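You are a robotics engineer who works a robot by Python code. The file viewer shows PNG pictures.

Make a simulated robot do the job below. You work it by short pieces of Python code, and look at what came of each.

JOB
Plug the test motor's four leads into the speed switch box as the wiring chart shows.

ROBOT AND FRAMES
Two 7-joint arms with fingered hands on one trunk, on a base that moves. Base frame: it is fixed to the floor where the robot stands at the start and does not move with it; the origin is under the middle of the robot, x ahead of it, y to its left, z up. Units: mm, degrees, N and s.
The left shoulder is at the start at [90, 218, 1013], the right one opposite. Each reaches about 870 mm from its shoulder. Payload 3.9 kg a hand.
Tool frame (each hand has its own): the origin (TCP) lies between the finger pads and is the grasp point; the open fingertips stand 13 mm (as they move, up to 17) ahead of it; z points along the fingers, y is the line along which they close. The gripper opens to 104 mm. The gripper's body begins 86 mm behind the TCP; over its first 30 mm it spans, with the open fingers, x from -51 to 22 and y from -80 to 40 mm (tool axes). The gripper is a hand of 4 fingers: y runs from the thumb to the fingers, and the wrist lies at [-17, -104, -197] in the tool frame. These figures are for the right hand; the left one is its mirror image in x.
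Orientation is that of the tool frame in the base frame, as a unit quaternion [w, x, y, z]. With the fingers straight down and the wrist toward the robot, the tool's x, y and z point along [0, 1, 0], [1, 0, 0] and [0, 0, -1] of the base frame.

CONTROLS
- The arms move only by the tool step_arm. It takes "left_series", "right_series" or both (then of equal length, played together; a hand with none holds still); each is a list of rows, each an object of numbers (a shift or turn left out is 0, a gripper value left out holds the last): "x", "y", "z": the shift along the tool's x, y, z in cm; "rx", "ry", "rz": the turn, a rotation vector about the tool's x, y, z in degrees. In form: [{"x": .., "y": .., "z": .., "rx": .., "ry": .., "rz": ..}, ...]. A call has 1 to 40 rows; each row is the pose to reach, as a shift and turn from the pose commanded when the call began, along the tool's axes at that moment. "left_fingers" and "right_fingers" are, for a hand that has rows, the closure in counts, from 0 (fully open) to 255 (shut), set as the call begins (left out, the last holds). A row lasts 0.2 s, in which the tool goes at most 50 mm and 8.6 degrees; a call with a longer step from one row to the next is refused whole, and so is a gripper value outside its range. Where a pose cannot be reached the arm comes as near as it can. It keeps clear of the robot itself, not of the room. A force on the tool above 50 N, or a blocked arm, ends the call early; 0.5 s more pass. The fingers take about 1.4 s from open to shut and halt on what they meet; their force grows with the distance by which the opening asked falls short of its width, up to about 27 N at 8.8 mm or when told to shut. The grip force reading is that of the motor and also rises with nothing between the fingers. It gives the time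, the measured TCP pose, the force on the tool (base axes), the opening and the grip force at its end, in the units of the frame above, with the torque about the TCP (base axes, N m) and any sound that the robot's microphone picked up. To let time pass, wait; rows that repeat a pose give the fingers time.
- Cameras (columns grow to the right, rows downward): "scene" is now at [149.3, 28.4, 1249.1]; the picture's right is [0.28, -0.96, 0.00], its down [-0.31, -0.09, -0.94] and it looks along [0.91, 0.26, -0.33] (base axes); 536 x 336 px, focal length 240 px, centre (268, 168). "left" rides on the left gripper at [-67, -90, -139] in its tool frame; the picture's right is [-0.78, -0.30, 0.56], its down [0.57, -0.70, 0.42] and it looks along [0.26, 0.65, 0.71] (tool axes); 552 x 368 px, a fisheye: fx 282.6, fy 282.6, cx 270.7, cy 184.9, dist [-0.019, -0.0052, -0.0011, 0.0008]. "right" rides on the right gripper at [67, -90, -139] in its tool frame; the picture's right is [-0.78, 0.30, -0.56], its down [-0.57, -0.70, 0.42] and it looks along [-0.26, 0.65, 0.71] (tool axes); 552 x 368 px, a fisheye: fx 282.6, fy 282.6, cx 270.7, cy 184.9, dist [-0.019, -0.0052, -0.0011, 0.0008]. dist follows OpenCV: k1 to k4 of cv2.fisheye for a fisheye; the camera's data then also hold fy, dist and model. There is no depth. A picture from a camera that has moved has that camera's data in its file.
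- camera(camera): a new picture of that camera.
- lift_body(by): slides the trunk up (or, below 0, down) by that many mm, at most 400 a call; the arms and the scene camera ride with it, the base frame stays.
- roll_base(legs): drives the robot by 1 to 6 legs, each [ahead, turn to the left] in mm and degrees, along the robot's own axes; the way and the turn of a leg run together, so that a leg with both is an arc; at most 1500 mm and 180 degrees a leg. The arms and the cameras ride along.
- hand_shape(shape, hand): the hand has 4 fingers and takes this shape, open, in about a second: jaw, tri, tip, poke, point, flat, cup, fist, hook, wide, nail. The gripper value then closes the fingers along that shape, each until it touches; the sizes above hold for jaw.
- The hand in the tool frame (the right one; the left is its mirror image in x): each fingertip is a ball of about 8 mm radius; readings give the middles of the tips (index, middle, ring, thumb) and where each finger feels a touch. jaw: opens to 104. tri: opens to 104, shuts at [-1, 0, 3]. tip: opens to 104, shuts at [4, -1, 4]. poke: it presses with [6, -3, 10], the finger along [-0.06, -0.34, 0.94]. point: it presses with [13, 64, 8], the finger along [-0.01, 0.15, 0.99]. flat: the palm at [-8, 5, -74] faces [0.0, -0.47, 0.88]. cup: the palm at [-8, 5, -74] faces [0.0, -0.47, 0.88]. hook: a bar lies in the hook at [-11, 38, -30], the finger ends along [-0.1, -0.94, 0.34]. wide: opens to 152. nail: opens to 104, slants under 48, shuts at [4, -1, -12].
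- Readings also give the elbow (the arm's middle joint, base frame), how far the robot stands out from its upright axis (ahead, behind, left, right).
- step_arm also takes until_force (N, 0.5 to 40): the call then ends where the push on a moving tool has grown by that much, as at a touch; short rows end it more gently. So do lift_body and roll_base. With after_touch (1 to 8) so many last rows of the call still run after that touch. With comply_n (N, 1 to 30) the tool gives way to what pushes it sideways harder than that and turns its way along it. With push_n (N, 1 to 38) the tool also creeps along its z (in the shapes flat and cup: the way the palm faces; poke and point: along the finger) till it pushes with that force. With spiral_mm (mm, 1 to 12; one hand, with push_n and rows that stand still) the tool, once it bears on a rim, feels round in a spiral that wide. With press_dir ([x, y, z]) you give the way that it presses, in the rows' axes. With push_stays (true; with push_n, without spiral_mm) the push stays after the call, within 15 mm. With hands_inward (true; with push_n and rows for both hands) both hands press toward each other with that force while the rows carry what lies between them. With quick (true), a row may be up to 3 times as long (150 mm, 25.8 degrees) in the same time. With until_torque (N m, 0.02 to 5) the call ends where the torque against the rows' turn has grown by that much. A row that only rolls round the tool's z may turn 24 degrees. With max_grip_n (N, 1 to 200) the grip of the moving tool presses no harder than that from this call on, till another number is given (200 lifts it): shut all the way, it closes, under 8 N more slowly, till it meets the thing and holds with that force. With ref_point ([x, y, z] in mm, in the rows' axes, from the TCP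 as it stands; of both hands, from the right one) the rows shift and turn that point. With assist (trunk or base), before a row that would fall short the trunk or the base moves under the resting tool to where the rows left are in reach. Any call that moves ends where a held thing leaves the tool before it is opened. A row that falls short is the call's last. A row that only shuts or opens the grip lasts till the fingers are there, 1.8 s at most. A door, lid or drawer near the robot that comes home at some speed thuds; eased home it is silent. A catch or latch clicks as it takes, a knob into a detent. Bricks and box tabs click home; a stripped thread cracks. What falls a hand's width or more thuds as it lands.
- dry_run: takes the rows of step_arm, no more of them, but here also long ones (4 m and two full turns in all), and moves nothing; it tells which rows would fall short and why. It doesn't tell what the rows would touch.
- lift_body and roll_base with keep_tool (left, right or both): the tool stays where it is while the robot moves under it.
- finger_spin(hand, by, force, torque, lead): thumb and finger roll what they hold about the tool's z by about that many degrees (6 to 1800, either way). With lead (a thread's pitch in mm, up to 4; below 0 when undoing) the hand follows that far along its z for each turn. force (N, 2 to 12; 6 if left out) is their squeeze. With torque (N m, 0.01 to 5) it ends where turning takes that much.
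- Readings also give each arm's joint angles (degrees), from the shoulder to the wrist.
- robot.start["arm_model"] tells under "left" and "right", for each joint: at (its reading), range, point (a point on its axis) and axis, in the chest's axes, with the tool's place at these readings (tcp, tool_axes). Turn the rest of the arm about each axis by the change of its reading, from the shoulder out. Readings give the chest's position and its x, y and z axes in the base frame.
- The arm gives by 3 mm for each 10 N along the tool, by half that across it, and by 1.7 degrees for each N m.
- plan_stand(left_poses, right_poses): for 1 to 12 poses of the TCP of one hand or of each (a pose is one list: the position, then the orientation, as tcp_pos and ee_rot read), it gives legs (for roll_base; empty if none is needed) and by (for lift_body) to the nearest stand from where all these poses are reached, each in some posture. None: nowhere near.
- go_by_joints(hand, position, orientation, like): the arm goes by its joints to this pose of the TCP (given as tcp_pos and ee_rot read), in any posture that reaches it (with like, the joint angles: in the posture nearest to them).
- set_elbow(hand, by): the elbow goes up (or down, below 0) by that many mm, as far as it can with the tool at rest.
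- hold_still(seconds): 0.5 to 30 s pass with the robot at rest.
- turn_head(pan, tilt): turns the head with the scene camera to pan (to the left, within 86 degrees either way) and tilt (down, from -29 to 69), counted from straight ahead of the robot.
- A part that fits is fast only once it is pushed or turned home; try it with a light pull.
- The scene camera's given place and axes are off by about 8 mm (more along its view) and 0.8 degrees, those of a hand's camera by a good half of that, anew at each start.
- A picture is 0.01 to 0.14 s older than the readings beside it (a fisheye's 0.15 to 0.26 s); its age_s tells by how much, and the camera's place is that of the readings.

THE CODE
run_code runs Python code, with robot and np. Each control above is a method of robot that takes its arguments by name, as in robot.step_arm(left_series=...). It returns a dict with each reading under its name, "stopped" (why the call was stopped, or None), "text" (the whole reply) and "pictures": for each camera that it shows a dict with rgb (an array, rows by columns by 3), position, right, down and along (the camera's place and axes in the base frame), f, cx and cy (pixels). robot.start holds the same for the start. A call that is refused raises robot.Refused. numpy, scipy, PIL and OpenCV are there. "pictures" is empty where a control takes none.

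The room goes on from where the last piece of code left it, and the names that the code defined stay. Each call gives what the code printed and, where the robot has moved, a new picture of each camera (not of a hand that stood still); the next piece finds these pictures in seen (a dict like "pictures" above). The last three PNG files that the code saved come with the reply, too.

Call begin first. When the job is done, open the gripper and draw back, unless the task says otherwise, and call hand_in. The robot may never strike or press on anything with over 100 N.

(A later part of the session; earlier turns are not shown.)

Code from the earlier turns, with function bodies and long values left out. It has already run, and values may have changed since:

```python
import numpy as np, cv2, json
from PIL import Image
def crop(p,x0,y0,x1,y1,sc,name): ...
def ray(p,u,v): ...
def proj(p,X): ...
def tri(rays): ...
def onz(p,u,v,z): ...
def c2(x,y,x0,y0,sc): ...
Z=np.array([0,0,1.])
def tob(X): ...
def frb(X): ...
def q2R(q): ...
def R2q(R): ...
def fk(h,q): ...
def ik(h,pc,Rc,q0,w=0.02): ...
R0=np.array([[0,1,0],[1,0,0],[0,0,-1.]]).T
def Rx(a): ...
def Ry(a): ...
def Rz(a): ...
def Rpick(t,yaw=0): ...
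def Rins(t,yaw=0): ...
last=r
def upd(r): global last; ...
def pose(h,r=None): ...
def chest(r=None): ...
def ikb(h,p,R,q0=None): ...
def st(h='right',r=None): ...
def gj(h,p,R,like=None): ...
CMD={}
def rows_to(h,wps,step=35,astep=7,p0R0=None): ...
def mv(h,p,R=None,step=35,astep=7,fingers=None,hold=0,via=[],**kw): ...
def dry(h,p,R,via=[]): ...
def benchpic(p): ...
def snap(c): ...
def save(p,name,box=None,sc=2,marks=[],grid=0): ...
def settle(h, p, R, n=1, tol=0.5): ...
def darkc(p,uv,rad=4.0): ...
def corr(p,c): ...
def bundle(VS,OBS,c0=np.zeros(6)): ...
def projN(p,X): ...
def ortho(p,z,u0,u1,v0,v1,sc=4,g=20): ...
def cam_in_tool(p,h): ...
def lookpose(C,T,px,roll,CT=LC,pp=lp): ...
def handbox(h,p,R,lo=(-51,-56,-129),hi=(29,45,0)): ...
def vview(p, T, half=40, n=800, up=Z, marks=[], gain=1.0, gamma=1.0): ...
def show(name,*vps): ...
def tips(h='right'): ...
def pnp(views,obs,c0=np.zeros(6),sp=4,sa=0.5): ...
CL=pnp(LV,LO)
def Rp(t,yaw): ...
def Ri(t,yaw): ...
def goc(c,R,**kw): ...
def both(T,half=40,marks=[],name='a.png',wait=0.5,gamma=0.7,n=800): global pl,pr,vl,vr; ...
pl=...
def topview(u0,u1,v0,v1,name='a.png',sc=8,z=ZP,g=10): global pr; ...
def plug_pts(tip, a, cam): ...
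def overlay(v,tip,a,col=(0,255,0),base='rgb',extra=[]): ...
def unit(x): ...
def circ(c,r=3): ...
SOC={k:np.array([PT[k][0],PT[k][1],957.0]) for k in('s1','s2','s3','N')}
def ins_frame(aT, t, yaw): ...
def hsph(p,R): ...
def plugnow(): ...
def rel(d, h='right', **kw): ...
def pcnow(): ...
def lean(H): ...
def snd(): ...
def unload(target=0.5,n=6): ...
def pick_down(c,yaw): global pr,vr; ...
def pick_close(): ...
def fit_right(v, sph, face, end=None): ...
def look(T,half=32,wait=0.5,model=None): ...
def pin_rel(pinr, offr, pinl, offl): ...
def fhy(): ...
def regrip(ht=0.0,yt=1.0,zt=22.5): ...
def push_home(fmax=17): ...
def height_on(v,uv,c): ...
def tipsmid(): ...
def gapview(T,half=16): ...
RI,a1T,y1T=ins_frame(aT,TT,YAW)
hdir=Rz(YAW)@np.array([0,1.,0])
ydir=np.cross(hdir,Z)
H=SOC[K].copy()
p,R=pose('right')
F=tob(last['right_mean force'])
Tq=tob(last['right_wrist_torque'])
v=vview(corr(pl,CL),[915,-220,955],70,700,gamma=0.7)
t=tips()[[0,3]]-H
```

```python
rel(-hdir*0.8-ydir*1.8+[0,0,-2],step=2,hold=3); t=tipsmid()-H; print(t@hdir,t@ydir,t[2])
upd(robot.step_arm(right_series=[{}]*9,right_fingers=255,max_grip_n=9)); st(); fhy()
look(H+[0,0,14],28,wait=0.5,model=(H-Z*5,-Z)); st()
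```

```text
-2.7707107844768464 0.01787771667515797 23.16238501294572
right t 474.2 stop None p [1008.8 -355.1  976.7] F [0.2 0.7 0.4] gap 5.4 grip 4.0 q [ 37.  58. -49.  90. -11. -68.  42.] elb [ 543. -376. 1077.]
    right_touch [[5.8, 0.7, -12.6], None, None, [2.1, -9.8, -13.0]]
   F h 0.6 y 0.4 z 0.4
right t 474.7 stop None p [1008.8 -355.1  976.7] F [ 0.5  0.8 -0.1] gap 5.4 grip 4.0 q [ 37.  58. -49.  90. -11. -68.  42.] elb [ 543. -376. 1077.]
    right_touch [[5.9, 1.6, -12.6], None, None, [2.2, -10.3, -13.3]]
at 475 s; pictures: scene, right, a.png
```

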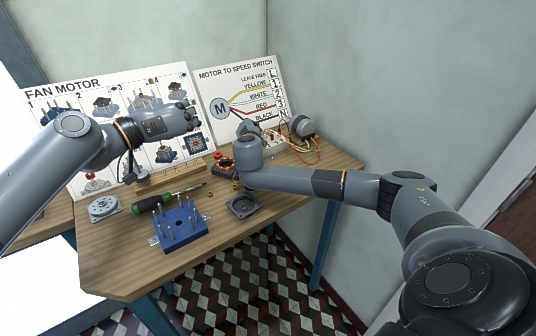

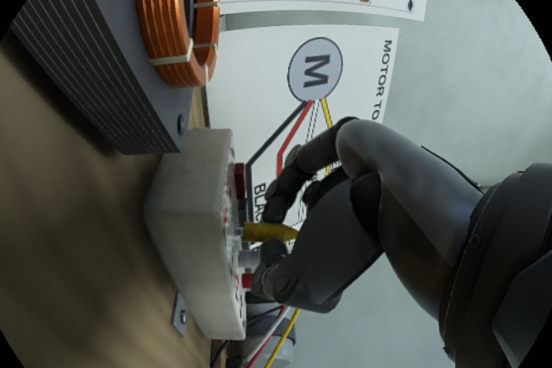

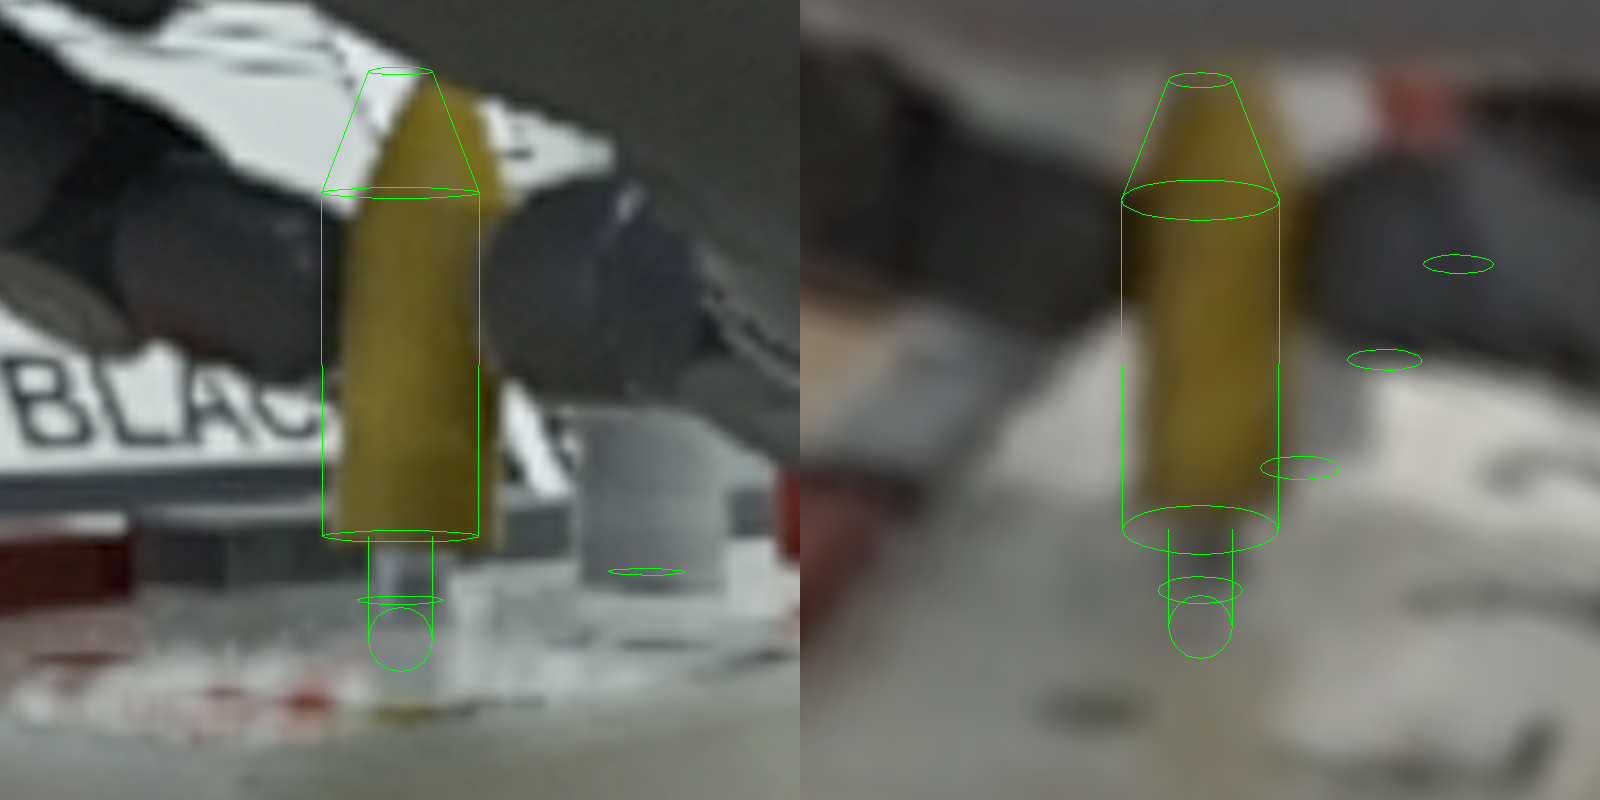

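```python
upd(robot.step_arm(right_series=[{}]*6,right_fingers=255,max_grip_n=22)); st(); fhy()
rel(hdir*2.2+ydir*0.8+[0,0,0.5],step=1,hold=3); st(); fhy()
look(H+[0,0,14],28,wait=0,model=(H-Z*5,-Z)); Image.open('a.png').save('b.png')
print('snapped',push_home(16))
look(H+[0,0,14],28,wait=0.5,model=(H-Z*9.5,-Z))
```

```text
right t 476.0 stop None p [1009.  -355.1  976.4] F [0.2 0.8 0.1] gap 4.2 grip 10.0 q [ 37.  58. -49.  89. -11. -68.  42.] elb [ 543. -376. 1077.]
    right_touch [[6.3, 0.2, -12.1], None, None, [1.4, -9.5, -13.1]]
   F h 0.7 y 0.5 z 0.1
right t 477.9 stop None p [1009.4 -352.1  976.4] F [ 0.3 -0.7 -0.1] gap 4.0 grip 9.9 q [ 37.  58. -49.  90. -12. -68.  42.] elb [ 548. -375. 1077.]
    right_touch [[5.8, 0.9, -12.0], None, None, [1.3, -10.1, -13.1]]
   F h -0.7 y 0.0 z -0.1
right t 479.5 stop None p [1009.9 -351.5  975.2] F [ 0.9 -0.7  2.7] gap 3.2 grip 22.0 q [ 37.  57. -50.  89. -12. -68.  42.] elb [ 548. -375. 1075.]
    right_touch [[6.5, 1.5, -12.4], None, None, [1.1, -8.2, -12.9]]
right t 480.8 stop None p [1010.6 -349.5  974.9] F [2.7 0.4 6.4] gap 2.9 grip 22.3 q [ 37.  57. -50.  89. -12. -68.  42.] elb [ 547. -376. 1073.]
    right_touch [[6.5, 2.0, -12.0], None, None, [0.9, -9.2, -14.2]]
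right t 482.3 stop None p [1009.7 -351.6  974.2] F [ 2.4 -0.1  8.8] gap 3.3 grip 22.8 q [ 37.  57. -50.  89. -12. -68.  42.] elb [ 547. -374. 1073.]
    right_touch [[5.4, 2.3, -12.0], None, None, [0.0, -9.1, -13.6]]
right t 483.4 stop None p [1010.7 -350.7  974.5] F [ 0.6 -0.8 10.3] gap 3.6 grip 21.8 q [ 38.  56. -50.  88. -12. -68.  42.] elb [ 550. -372. 1074.]
    right_touch [[6.3, 2.1, -11.8], None, None, [1.2, -8.7, -13.3]]
right t 484.5 stop None p [1010.5 -350.7  974.2] F [ 0.1 -1.4 13.5] gap 3.6 grip 22.6 q [ 37.  56. -50.  88. -12. -67.  42.] elb [ 550. -372. 1074.]
    right_touch [[6.1, 1.8, -11.5], None, None, [1.5, -8.8, -13.9]]
right t 485.6 stop None p [1011.2 -350.8  971. ] F [-0.3 -0.8 10.7] gap 3.7 grip 22.5 q [ 37.  56. -50.  88. -13. -67.  42.] elb [ 547. -369. 1072.]
    right_touch [[5.5, 1.4, -11.3], None, None, [1.1, -9.3, -14.4]]
SOUND heard: snap
right t 486.7 stop None p [1010.7 -350.9  970.7] F [ 0.3 -1.1 14.1] gap 3.9 grip 21.6 q [ 37.  56. -50.  88. -13. -67.  43.] elb [ 548. -371. 1071.]
    right_touch [[6.1, 1.6, -12.3], None, None, [1.1, -9.0, -14.2]]
snapped True
at 487 s; pictures: scene, right, b.png, a.png
```

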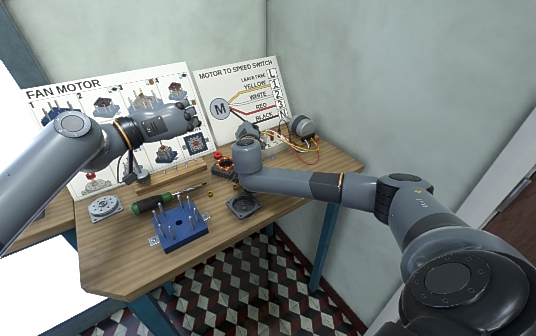

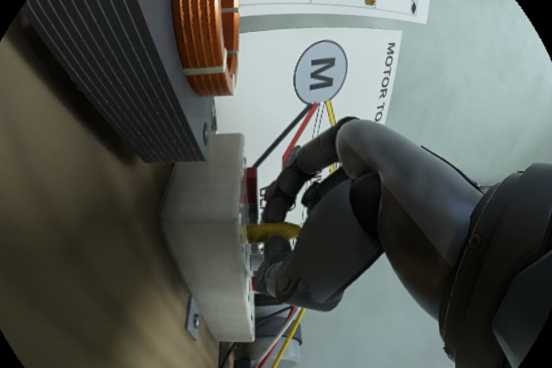

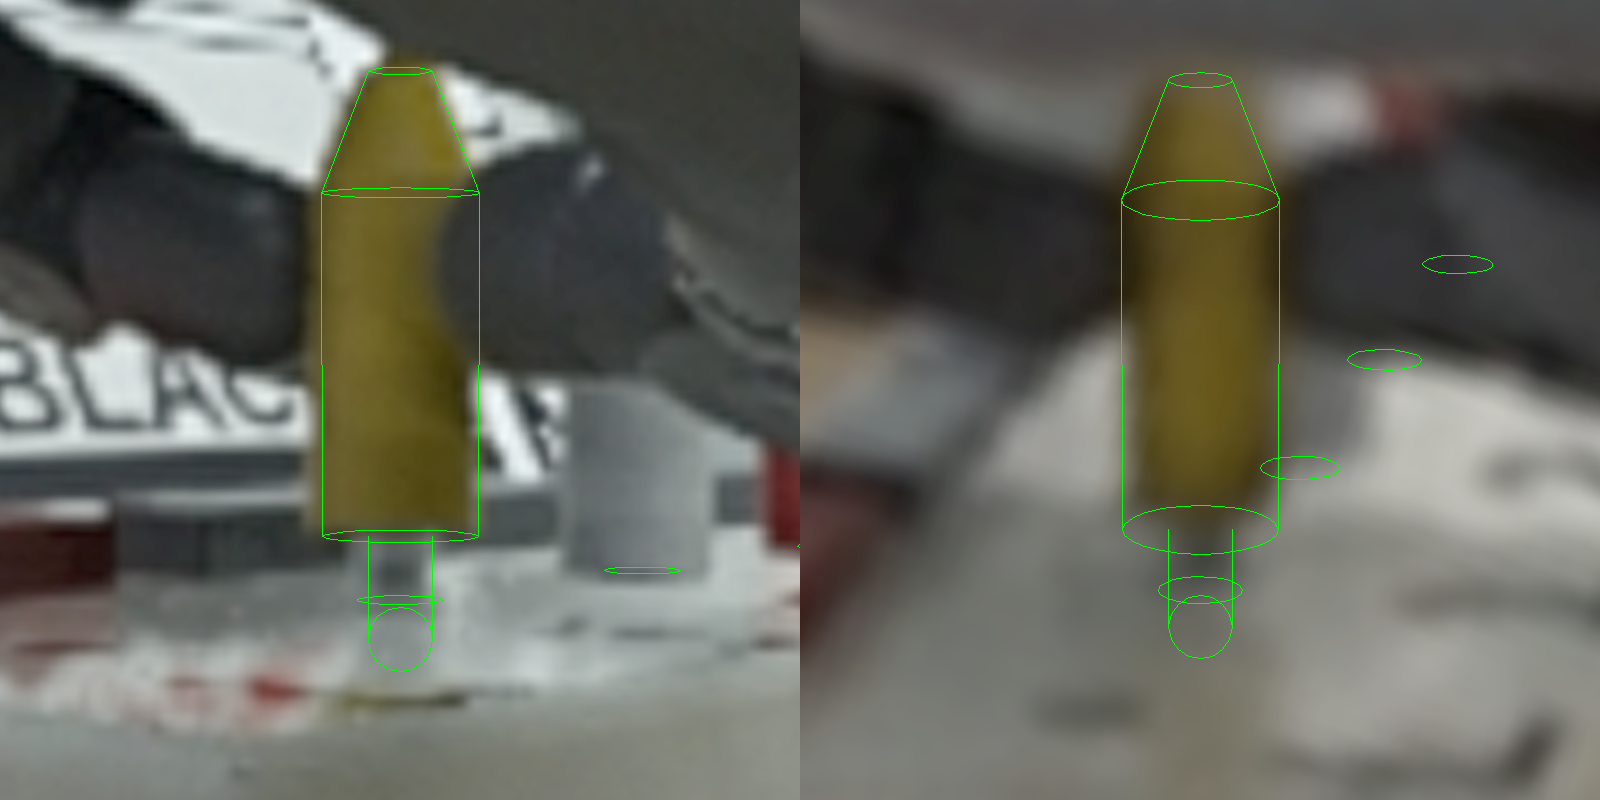

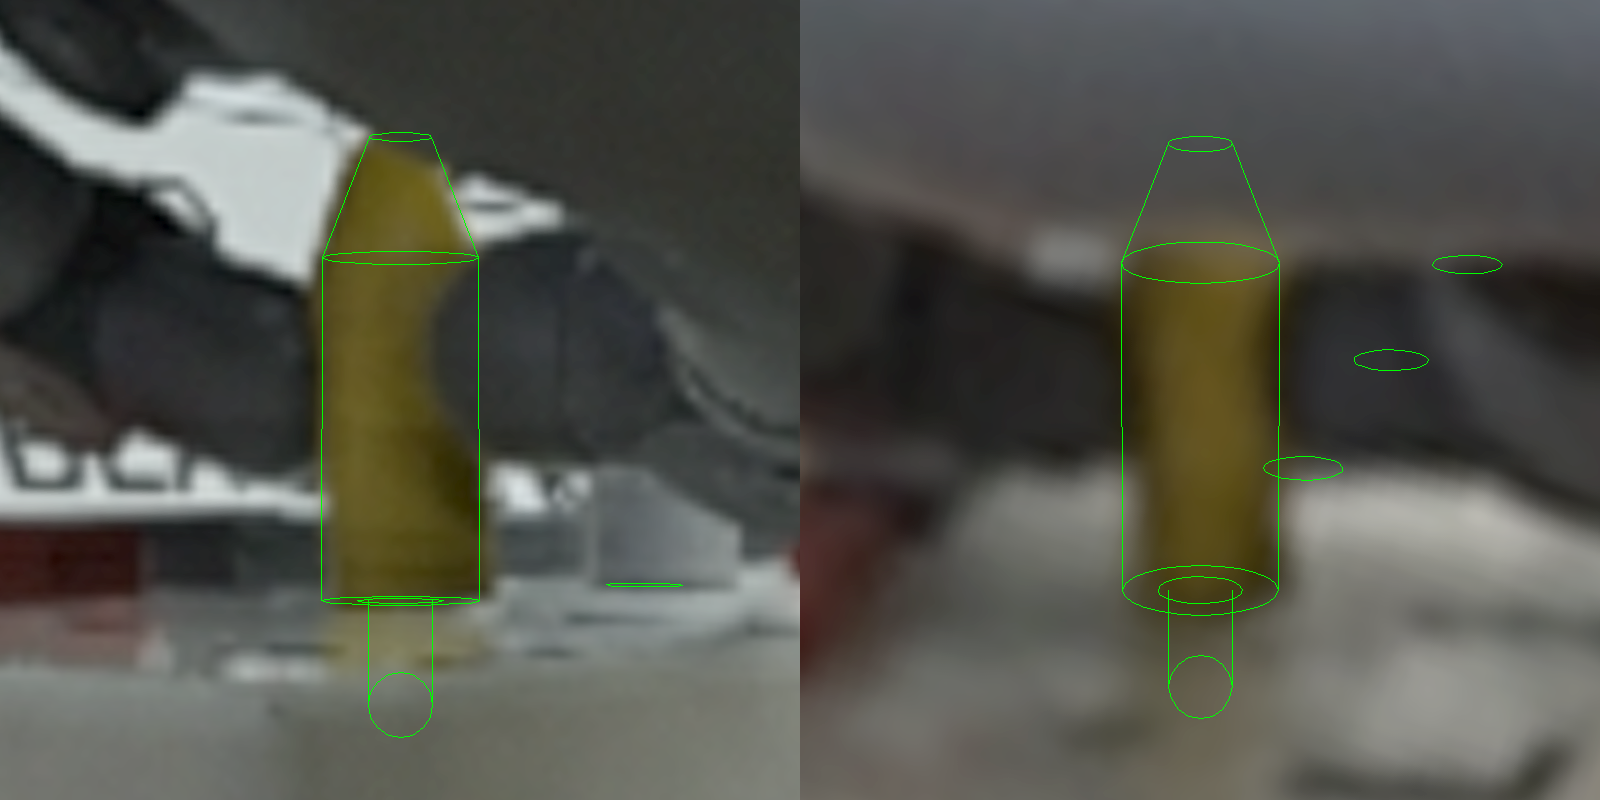

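```python
unload(1.5)
r=upd(robot.step_arm(right_series=[{}]*5,right_fingers=203))
st('right')
print(r['text'][:1500])
both(SOC['s1']+[0,0,20],60,'y_open.png',0.5)
```

```text
right t 488.8 stop None p [1009.5 -353.2  970.9] F [-3.4  0.4  5.2] gap 3.9 grip 21.6 q [ 37.  57. -50.  88. -12. -67.  42.] elb [ 550. -374. 1072.]
    right_touch [[6.2, 1.9, -12.4], None, None, [2.9, -10.0, -13.0]]
right t 489.7 stop None p [1009.2 -353.5  971.4] F [-2.6  0.4  1.9] gap 3.5 grip 21.9 q [ 37.  57. -49.  89. -12. -67.  42.] elb [ 547. -373. 1072.]
    right_touch [[6.3, 1.7, -12.0], None, None, [3.2, -9.9, -12.8]]
right t 491.7 stop None p [1009.9 -353.4  971.3] F [-1.1  0.6  0.6] gap 22.0 grip 0.1 q [ 37.  57. -49.  88. -12. -67.  42.] elb [ 547. -373. 1072.]
time_s: 491.7
left_tcp_pos: [840.9, 504.8, 1143.4]
left_ee_rot: [0.122, 0.761, 0.069, 0.633]
left_ft_force: [0.1, 0.5, -0.1]
left_mean force: [0.09, 0.04, 0.12]
left_wrist_torque: [-0.01, 0.04, 0.01]
left_finger_gap: 0.0
left_grip_force: 0.1
left_shape: fist
left_fingertips: [[-7.9, -5.0, -55.6], [11.3, -7.2, -55.0], [29.9, -8.3, -61.8], [-21.1, 16.5, -18.0]]
left_joint angles: [66.5, 26.3, -45.4, 81.8, 121.9, -27.4, -122.8]
left_elbow: [308.9, 680.9, 1115.2]
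right_tcp_pos: [1007.2, 360.9, 971.3]
right_ee_rot: [0.473, 0.399, 0.784, -0.043]
right_ft_force: [-1.9, -0.5, 0.9]
right_mean force: [-1.18, -0.24, 0.58]
right_wrist_torque: [0.02, 0.01, 0.0]
right_finger_gap: 22.0
right_grip_force: 0.1
right_shape: nail
right_fingertips: [[9.3, 18.2, -10.7], [-11.6, -3.9, -44.8], [-30.0, -6.8, -54.1], [0.6, -19.7, -12.6]]
right_joint angles: [37.1, 56.7, -49.4, 88.5, -12.2, -67.4, 41.9]
right_elbow: [659.5, 54.2, 1072.3]
right joints allow a turn about the tool's z of: [110.0, -130.0]
trunk travel left (down, up): [-642.0, 298.0]
robot x, y, heading: [200.0, 240.5, 38.7]
stands out: [757.0, 243.0, 349.0, 508.0]
chest position: [200.0, 242.8, 1189.5]
chest axes: [[0.7799, 0.6259, 0.0], [-0.6259, 0.7799, -0.0001], [-0.0001, 0.0, 1.0]]
head pan, tilt: [-34.9, 39.9]
Traceback (most recent call last):
  File "code87", line 5, in <module>
    both(SOC['s1']+[0,0,20],60,'y_open.png',0.5)
    ~~~~^^^^^^^^^^^^^^^^^^^^^^^^^^^^^^^^^^^^^^^^
  File "code18", line 18, in both
    vr=vview(corr(pr,CR),T,half,n,marks=marks,gamma=gamma); vl=vview(corr(pl,CL),T,half,n,marks=marks,gamma=gamma); show(name,vr,vl)
  File "code16", line 11, in vview
    c=proj(vp,m); cv2.drawMarker(a,(int(round(c[0])),int(round(c[1]))),(0,255,0),cv2.MARKER_CROSS,9,1)
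  File "code2", line 15, in proj
    d=np.array(X,float)-p['position']; c=np.array([d@p['right'],d@p['down'],d@p['along']])
      ~~~~~~~~^^^^^^^^^
ValueError: could not convert string to float: 'y'
at 492 s; pictures: scene, right
```

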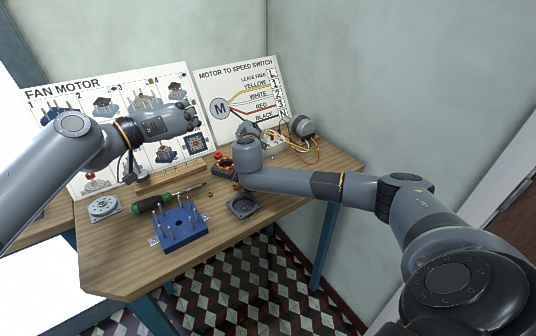

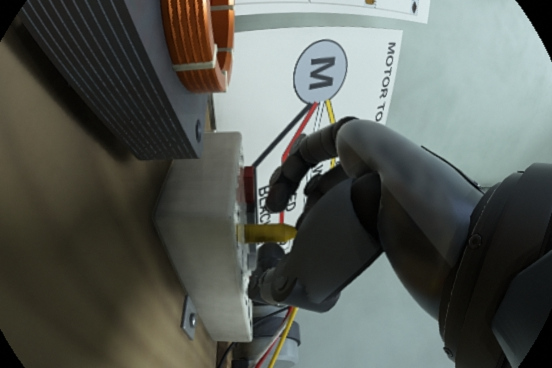

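```python
import inspect
print(hdir,ydir)
both(SOC['s1']+[0,0,20],60)
```

```text
[-0.3  0.9  0. ] [ 0.9  0.3 -0. ]
at 493 s; pictures: scene, a.png
```

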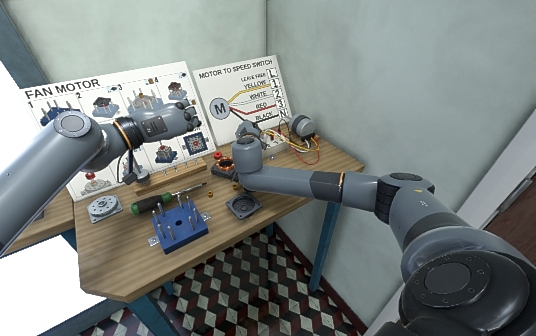

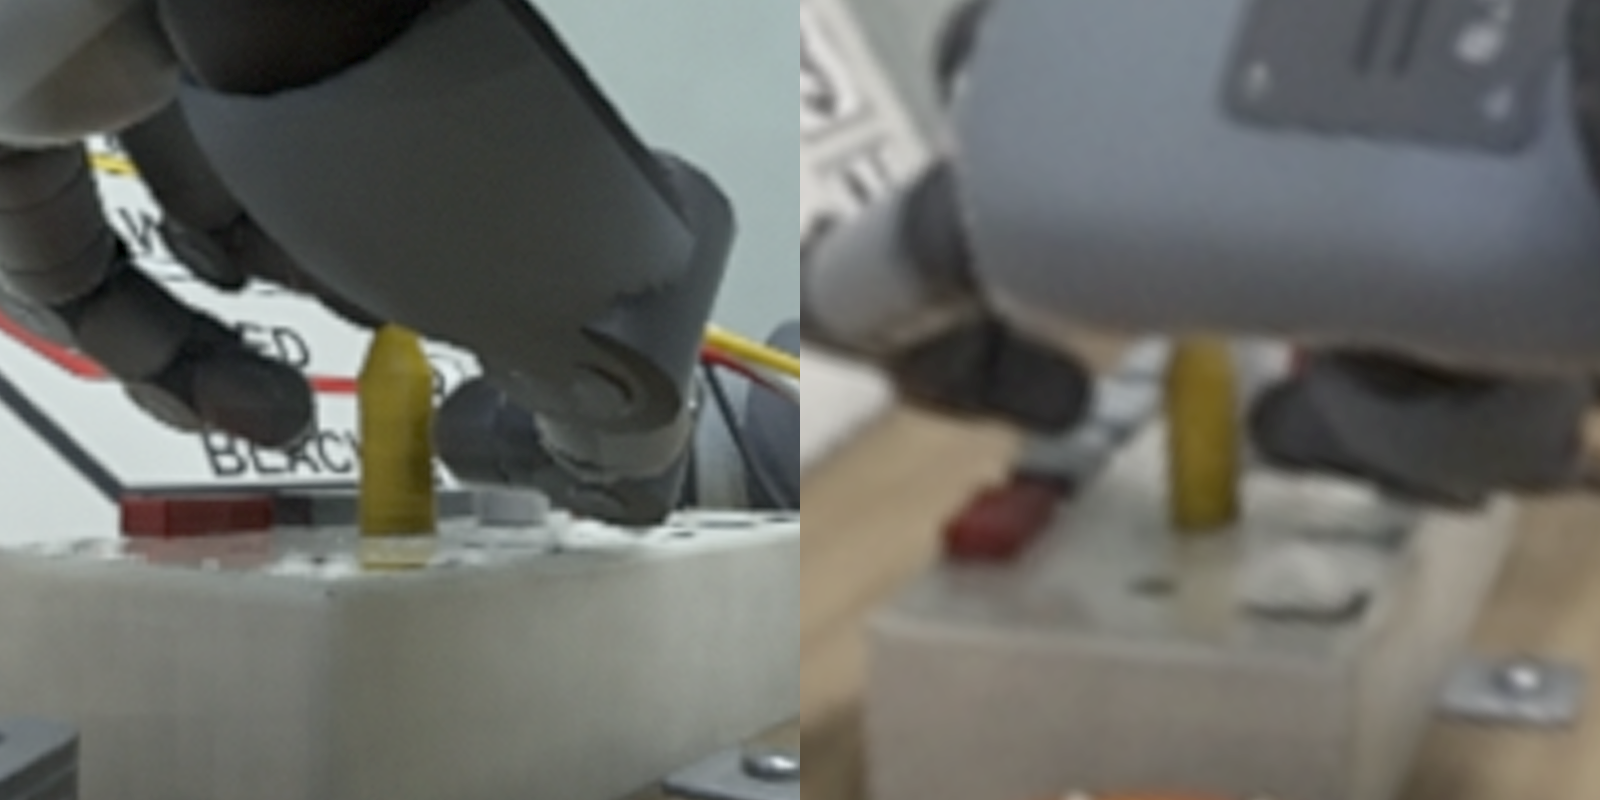

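```python
rel([hdir*12+np.array([0,0,6]),hdir*22+np.array([0,0,30]),hdir*30+np.array([0,0,55])],step=7,hold=1,until_force=5)
st('right')
both(SOC['s1']+[0,0,25],70)
```

```text
right t 496.4 stop None p [1001.7 -324.8 1024.9] F [-0.4 -0.   0.2] gap 22.1 grip 0.0 q [ 40.  58. -48.  96.  -8. -75.  37.] elb [ 556. -374. 1086.]
at 497 s; pictures: scene, right, a.png
```

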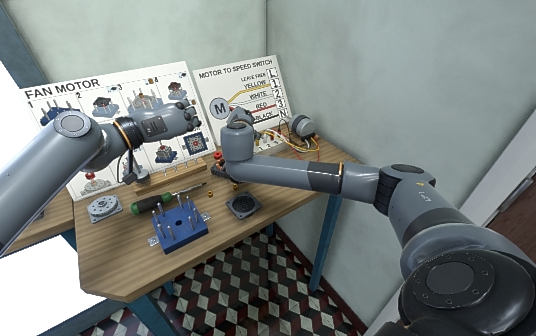

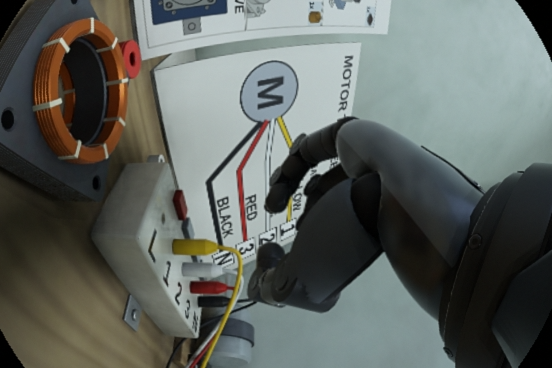

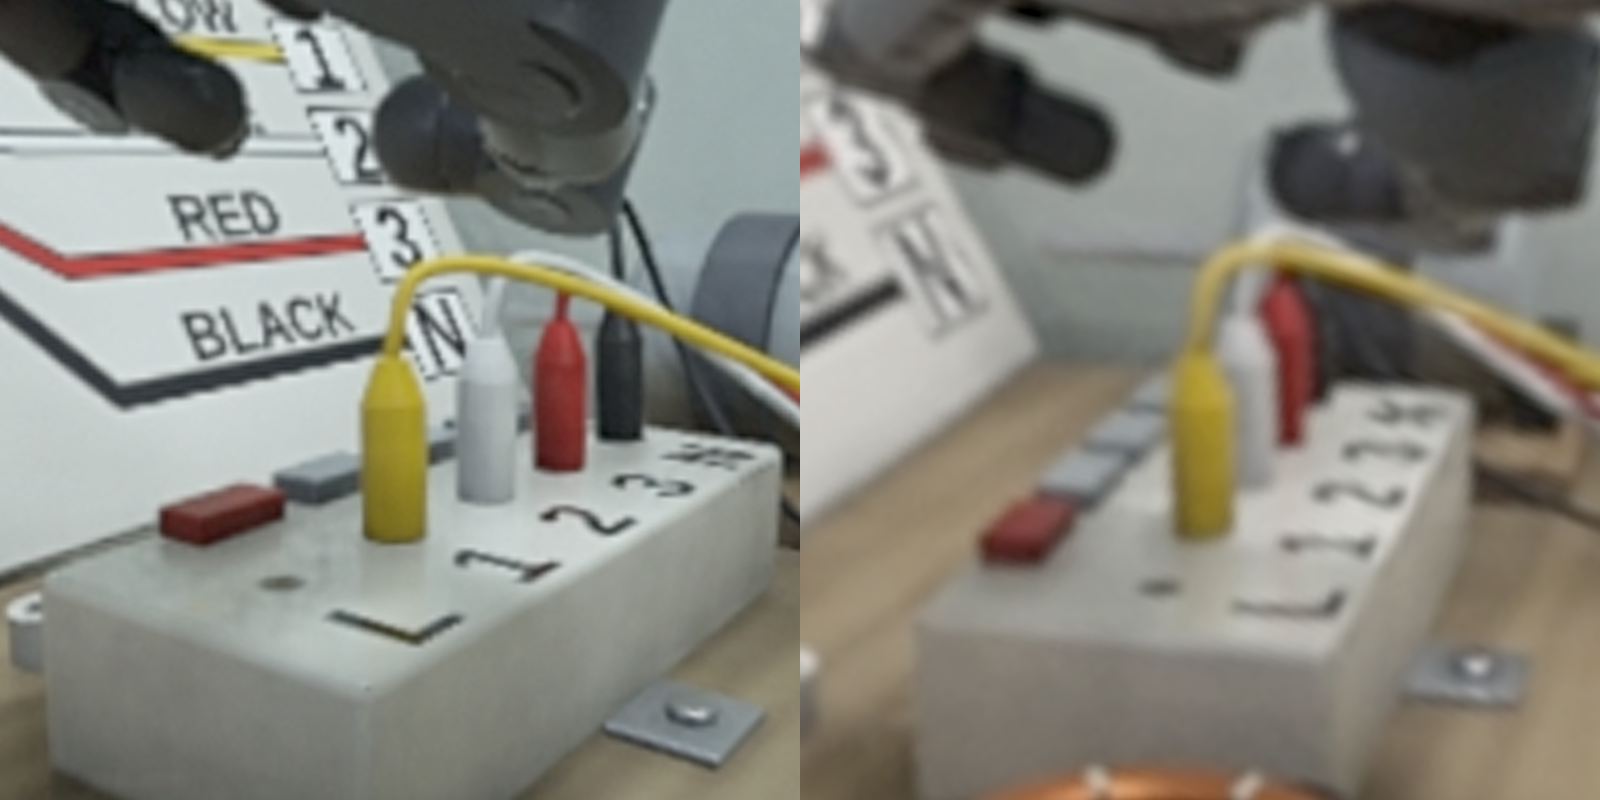

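```python
CMD.pop('right',None)
print(pose('right'))
mv('right',[960,-325,1075],None,step=15,until_force=6)
st('right')
print(np.round(R0,2)); print(np.round(RI,2))
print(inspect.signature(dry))
```

```text
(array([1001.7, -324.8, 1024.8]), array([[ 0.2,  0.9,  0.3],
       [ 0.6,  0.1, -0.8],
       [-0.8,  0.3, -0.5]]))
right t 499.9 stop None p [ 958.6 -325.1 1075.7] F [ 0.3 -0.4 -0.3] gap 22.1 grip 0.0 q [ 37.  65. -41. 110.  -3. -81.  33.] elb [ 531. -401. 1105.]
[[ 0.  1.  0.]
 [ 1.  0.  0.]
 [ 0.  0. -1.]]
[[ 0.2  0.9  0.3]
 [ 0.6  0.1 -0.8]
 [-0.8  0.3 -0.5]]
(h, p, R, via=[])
at 500 s; pictures: scene, right
```

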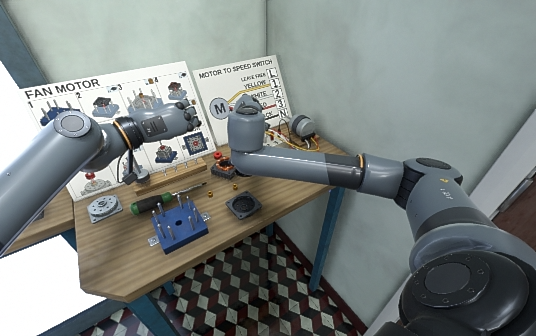

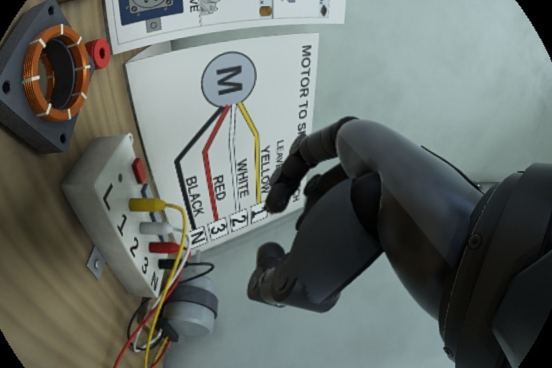

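```python
print(dry('right',[970,-420,1070],RI))
mv('right',[970,-420,1070],RI,step=15,until_force=5)
st('right')
both((SOC['s2']+SOC['s3'])/2+[0,0,20],65)
```

```text
every row is in reach
right fingertips at the last pose, as now bent (base frame): [[1020.0, 306.0, 1076.0], [986.0, 296.0, 1104.0], [981.0, 285.0, 1122.0], [995.0, 277.0, 1071.0]]
right t 504.2 stop None p [ 968.4 -421.2 1072. ] F [1.3 0.1 1.1] gap 22.1 grip 0.1 q [ 30.  73. -36. 103.   0. -66.  34.] elb [ 494. -425. 1126.]
at 505 s; pictures: scene, right, a.png
```

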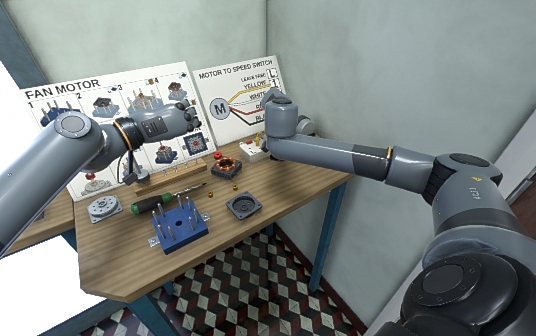

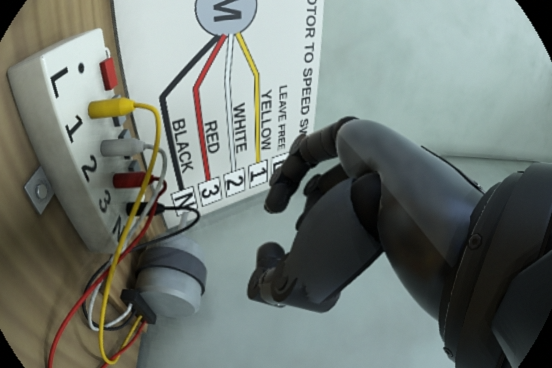

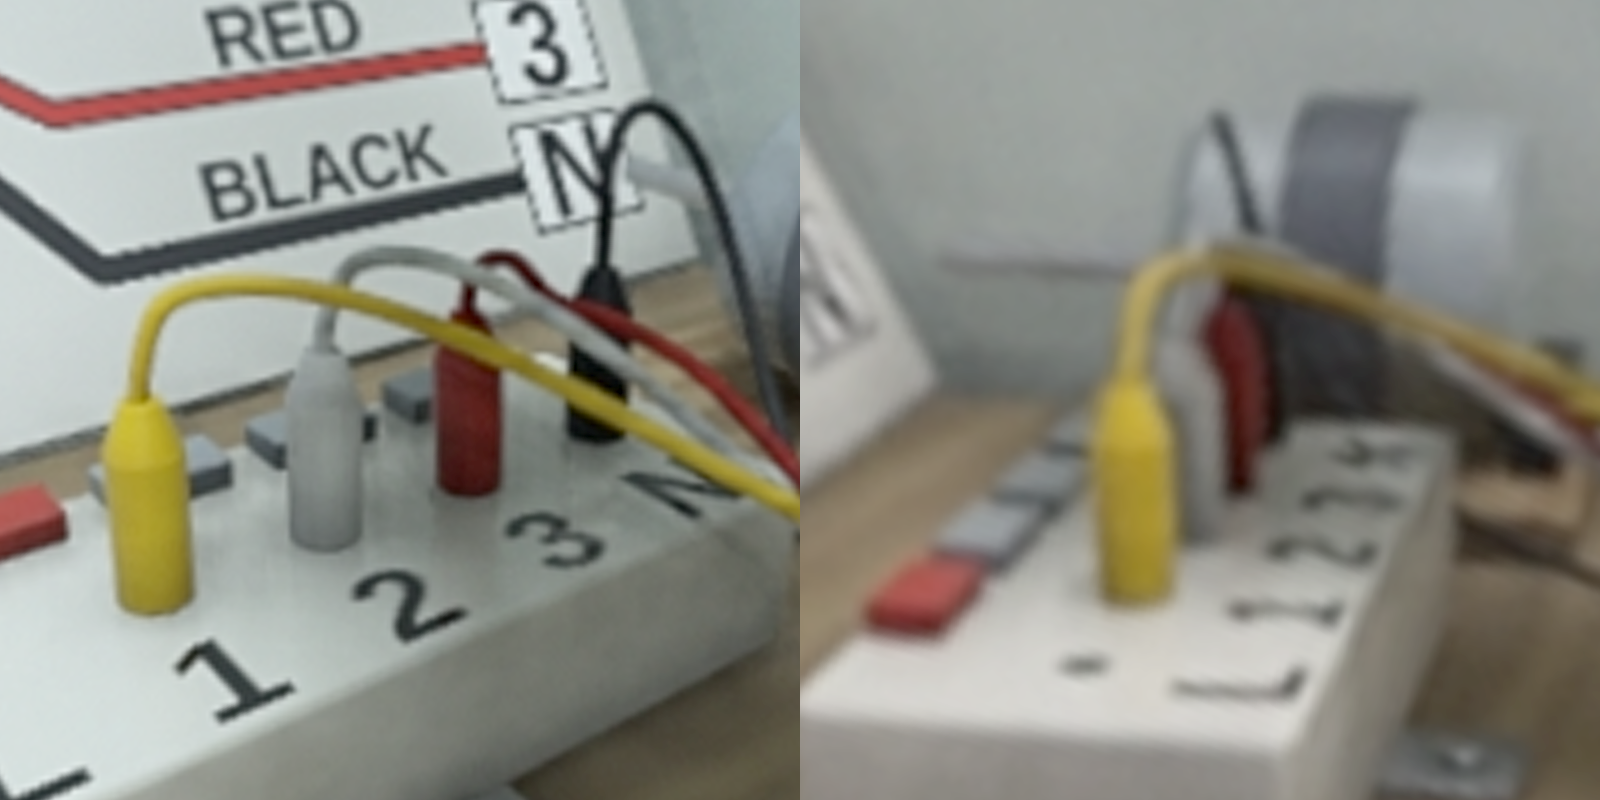

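```python
print(dry('right',[900,-350,1130],RI))
mv('right',[900,-350,1130],RI,step=15,until_force=6)
st('right'); st('left')
print(pose('left'))
```

```text
every row is in reach
right fingertips at the last pose, as now bent (base frame): [[921.0, 316.0, 1135.0], [887.0, 306.0, 1163.0], [883.0, 295.0, 1181.0], [896.0, 287.0, 1131.0]]
right t 509.7 stop None p [ 900.7 -350.1 1129.8] F [0.6 0.1 0.7] gap 22.1 grip 0.0 q [ 30.  79. -31. 124.   6. -84.  33.] elb [ 483. -436. 1153.]
left t 509.7 stop None p [ 971.4 -137.9 1142.9] F [ 0.5  0.2 -0.1] gap 0.0 grip 0.0 q [  67.   26.  -45.   82.  122.  -27. -123.] elb [ 673.  329. 1117.]
(array([ 971.4, -137.9, 1142.9]), array([[ 0.3, -0.6,  0.7],
       [ 0.1, -0.7, -0.7],
       [ 0.9,  0.3, -0.2]]))
at 510 s; pictures: scene, right
```

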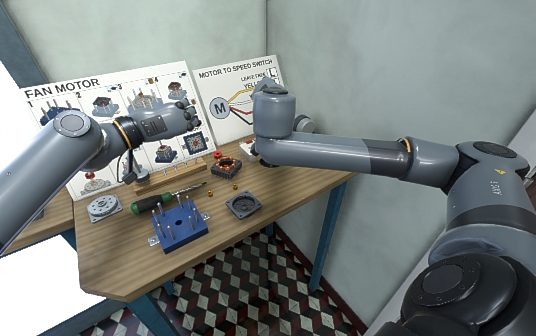

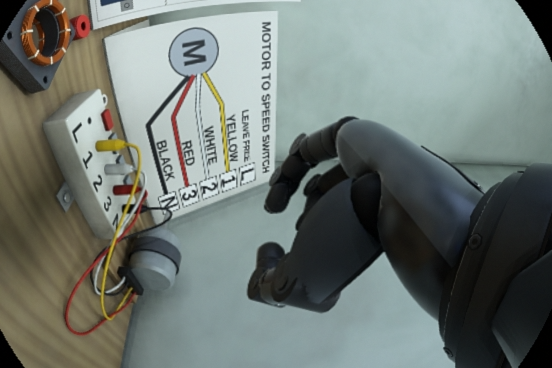

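```python
CMD.pop('left',None)
pl,Rl=pose('left')
print(dry('left',[880,-20,1190],Rl))
mv('left',[880,-20,1190],Rl,step=20,until_force=6)
st('left')
upd(robot.hand_shape(shape='jaw',hand='left'))
r=upd(robot.step_arm(left_series=[{}]*6,right_series=[{}]*6,left_fingers=0,right_fingers=0))
st('left'); st('right'); print(r['stopped'])
```

```text
every row is in reach
left fingertips at the last pose, as now bent (base frame): [[641.0, 546.0, 1191.0], [644.0, 553.0, 1208.0], [642.0, 561.0, 1227.0], [674.0, 519.0, 1178.0]]
left t 516.4 stop None p [ 879.   -20.8 1189.7] F [ 0.6  0.1 -0.9] gap 0.0 grip 0.1 q [  58.   56.  -41.  116.  125.  -21. -109.] elb [ 608.  470. 1142.]
left t 523.6 stop None p [ 879.8  -20.4 1189.5] F [-0.2  0.1 -0. ] gap 101.8 grip 0.1 q [  58.   56.  -41.  116.  125.  -21. -109.] elb [ 608.  470. 1142.]
right t 523.6 stop None p [ 899.  -349.2 1129.6] F [-0.   0.1 -0.1] gap 94.9 grip 0.0 q [ 30.  79. -31. 124.   6. -84.  33.] elb [ 481. -433. 1150.]
None
at 524 s; pictures: scene, right, left
```

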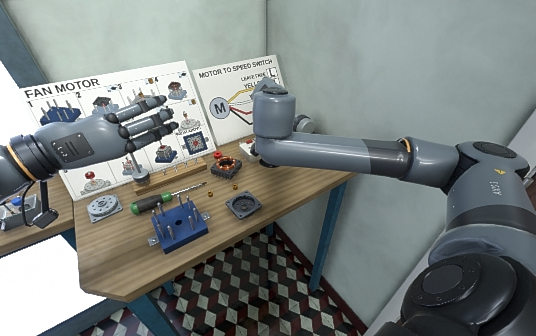

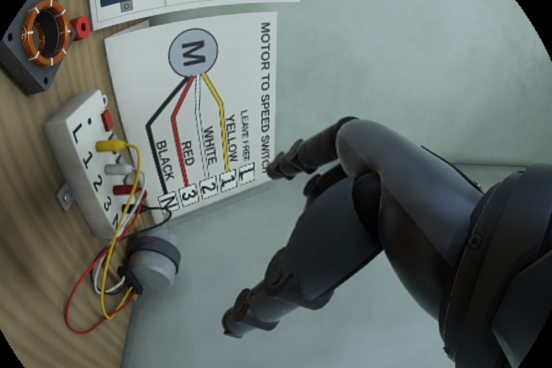

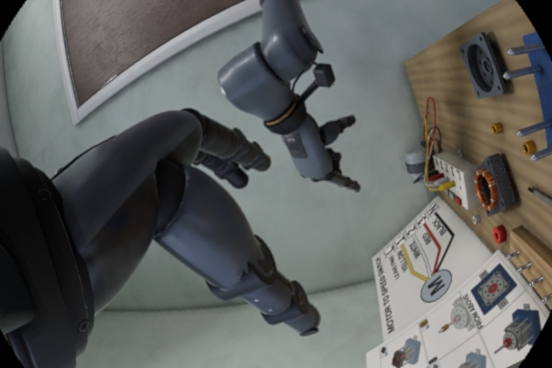

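```python
r=upd(robot.hold_still(seconds=4))
print([l for l in r['text'].split('\n') if 'sound' in l or 'heard' in l])
both((SOC['s2']+SOC['s3'])/2+[0,0,20],110)
from PIL import Image
Image.fromarray(robot.start['pictures']['scene']['rgb']).resize((1072,672)).save('start.png')
```

```text
[]
at 533 s; pictures: scene, a.png, start.png
```

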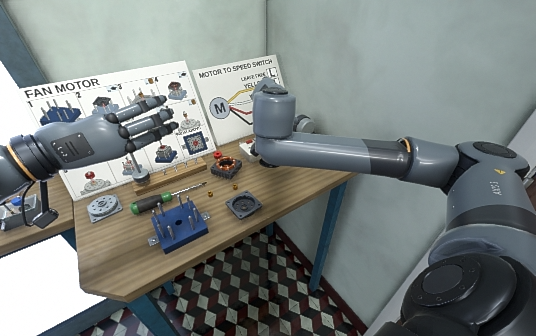

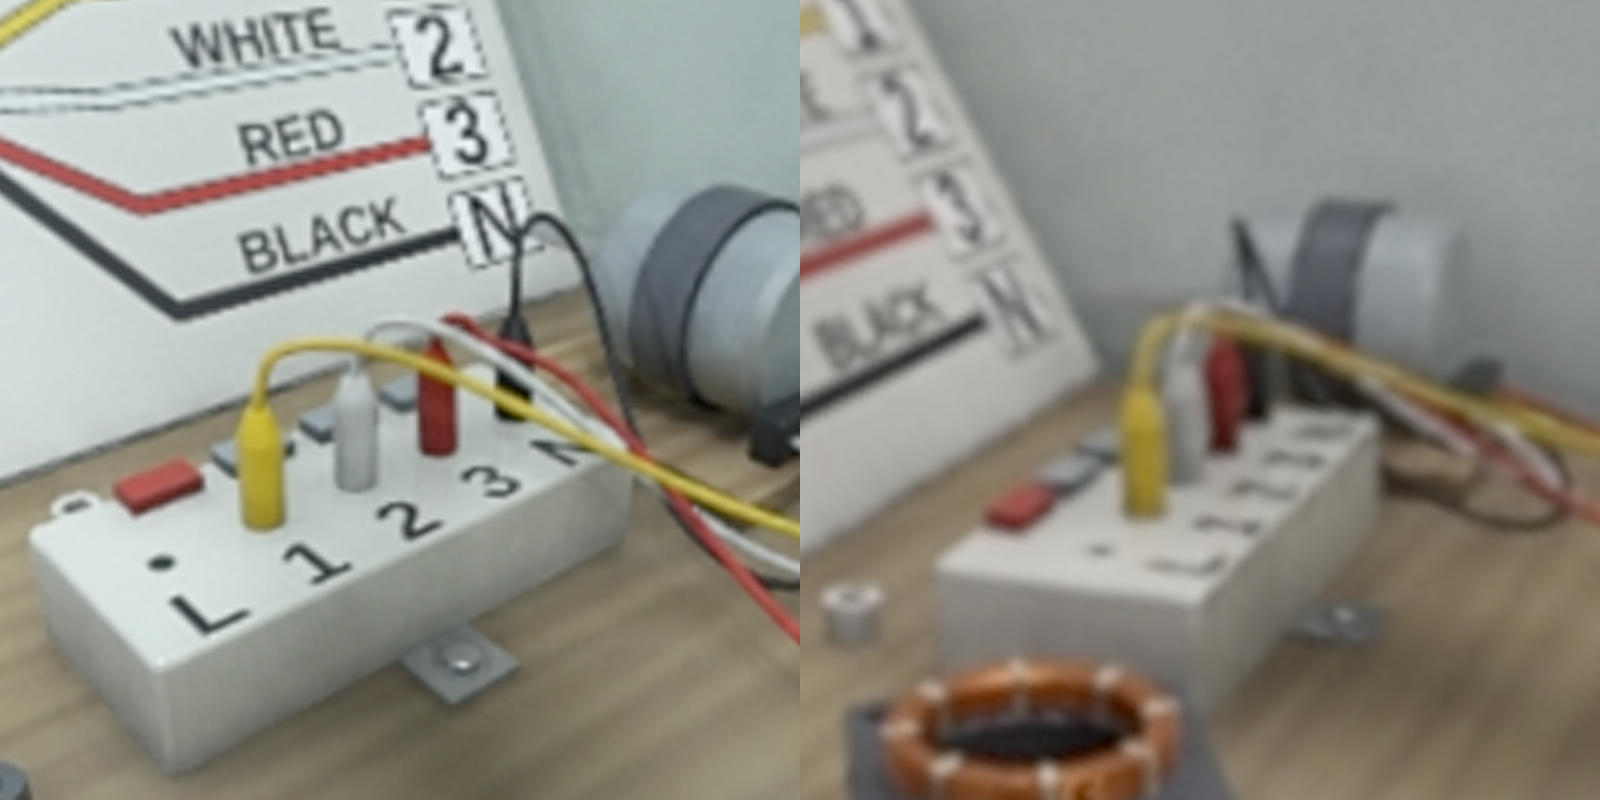

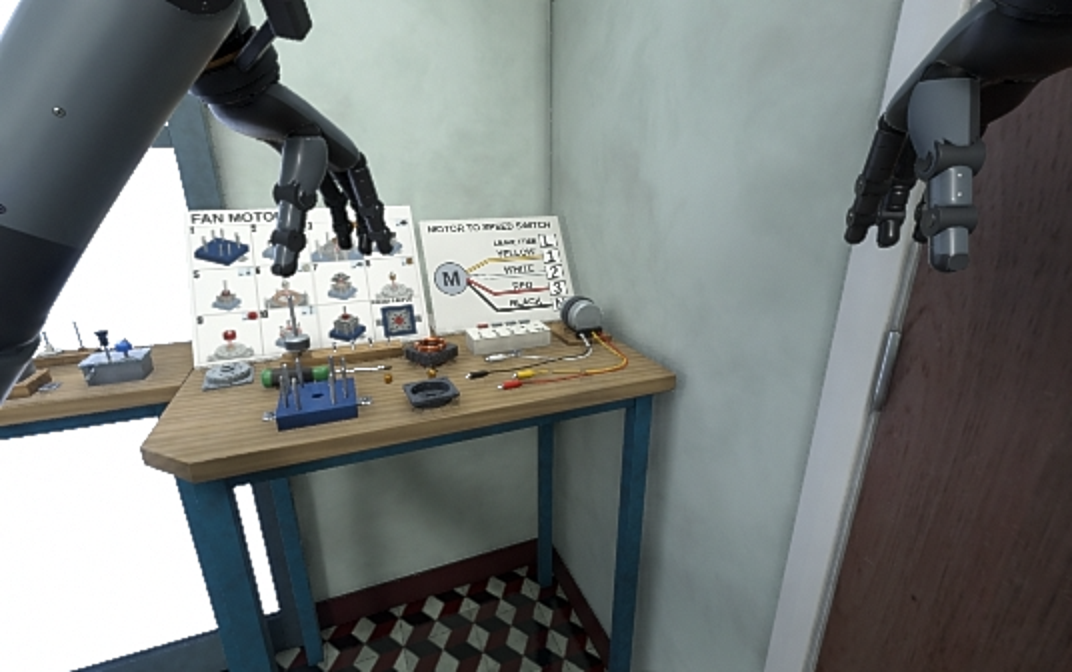

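Request:
hand_in()

```text
Handed in.
```

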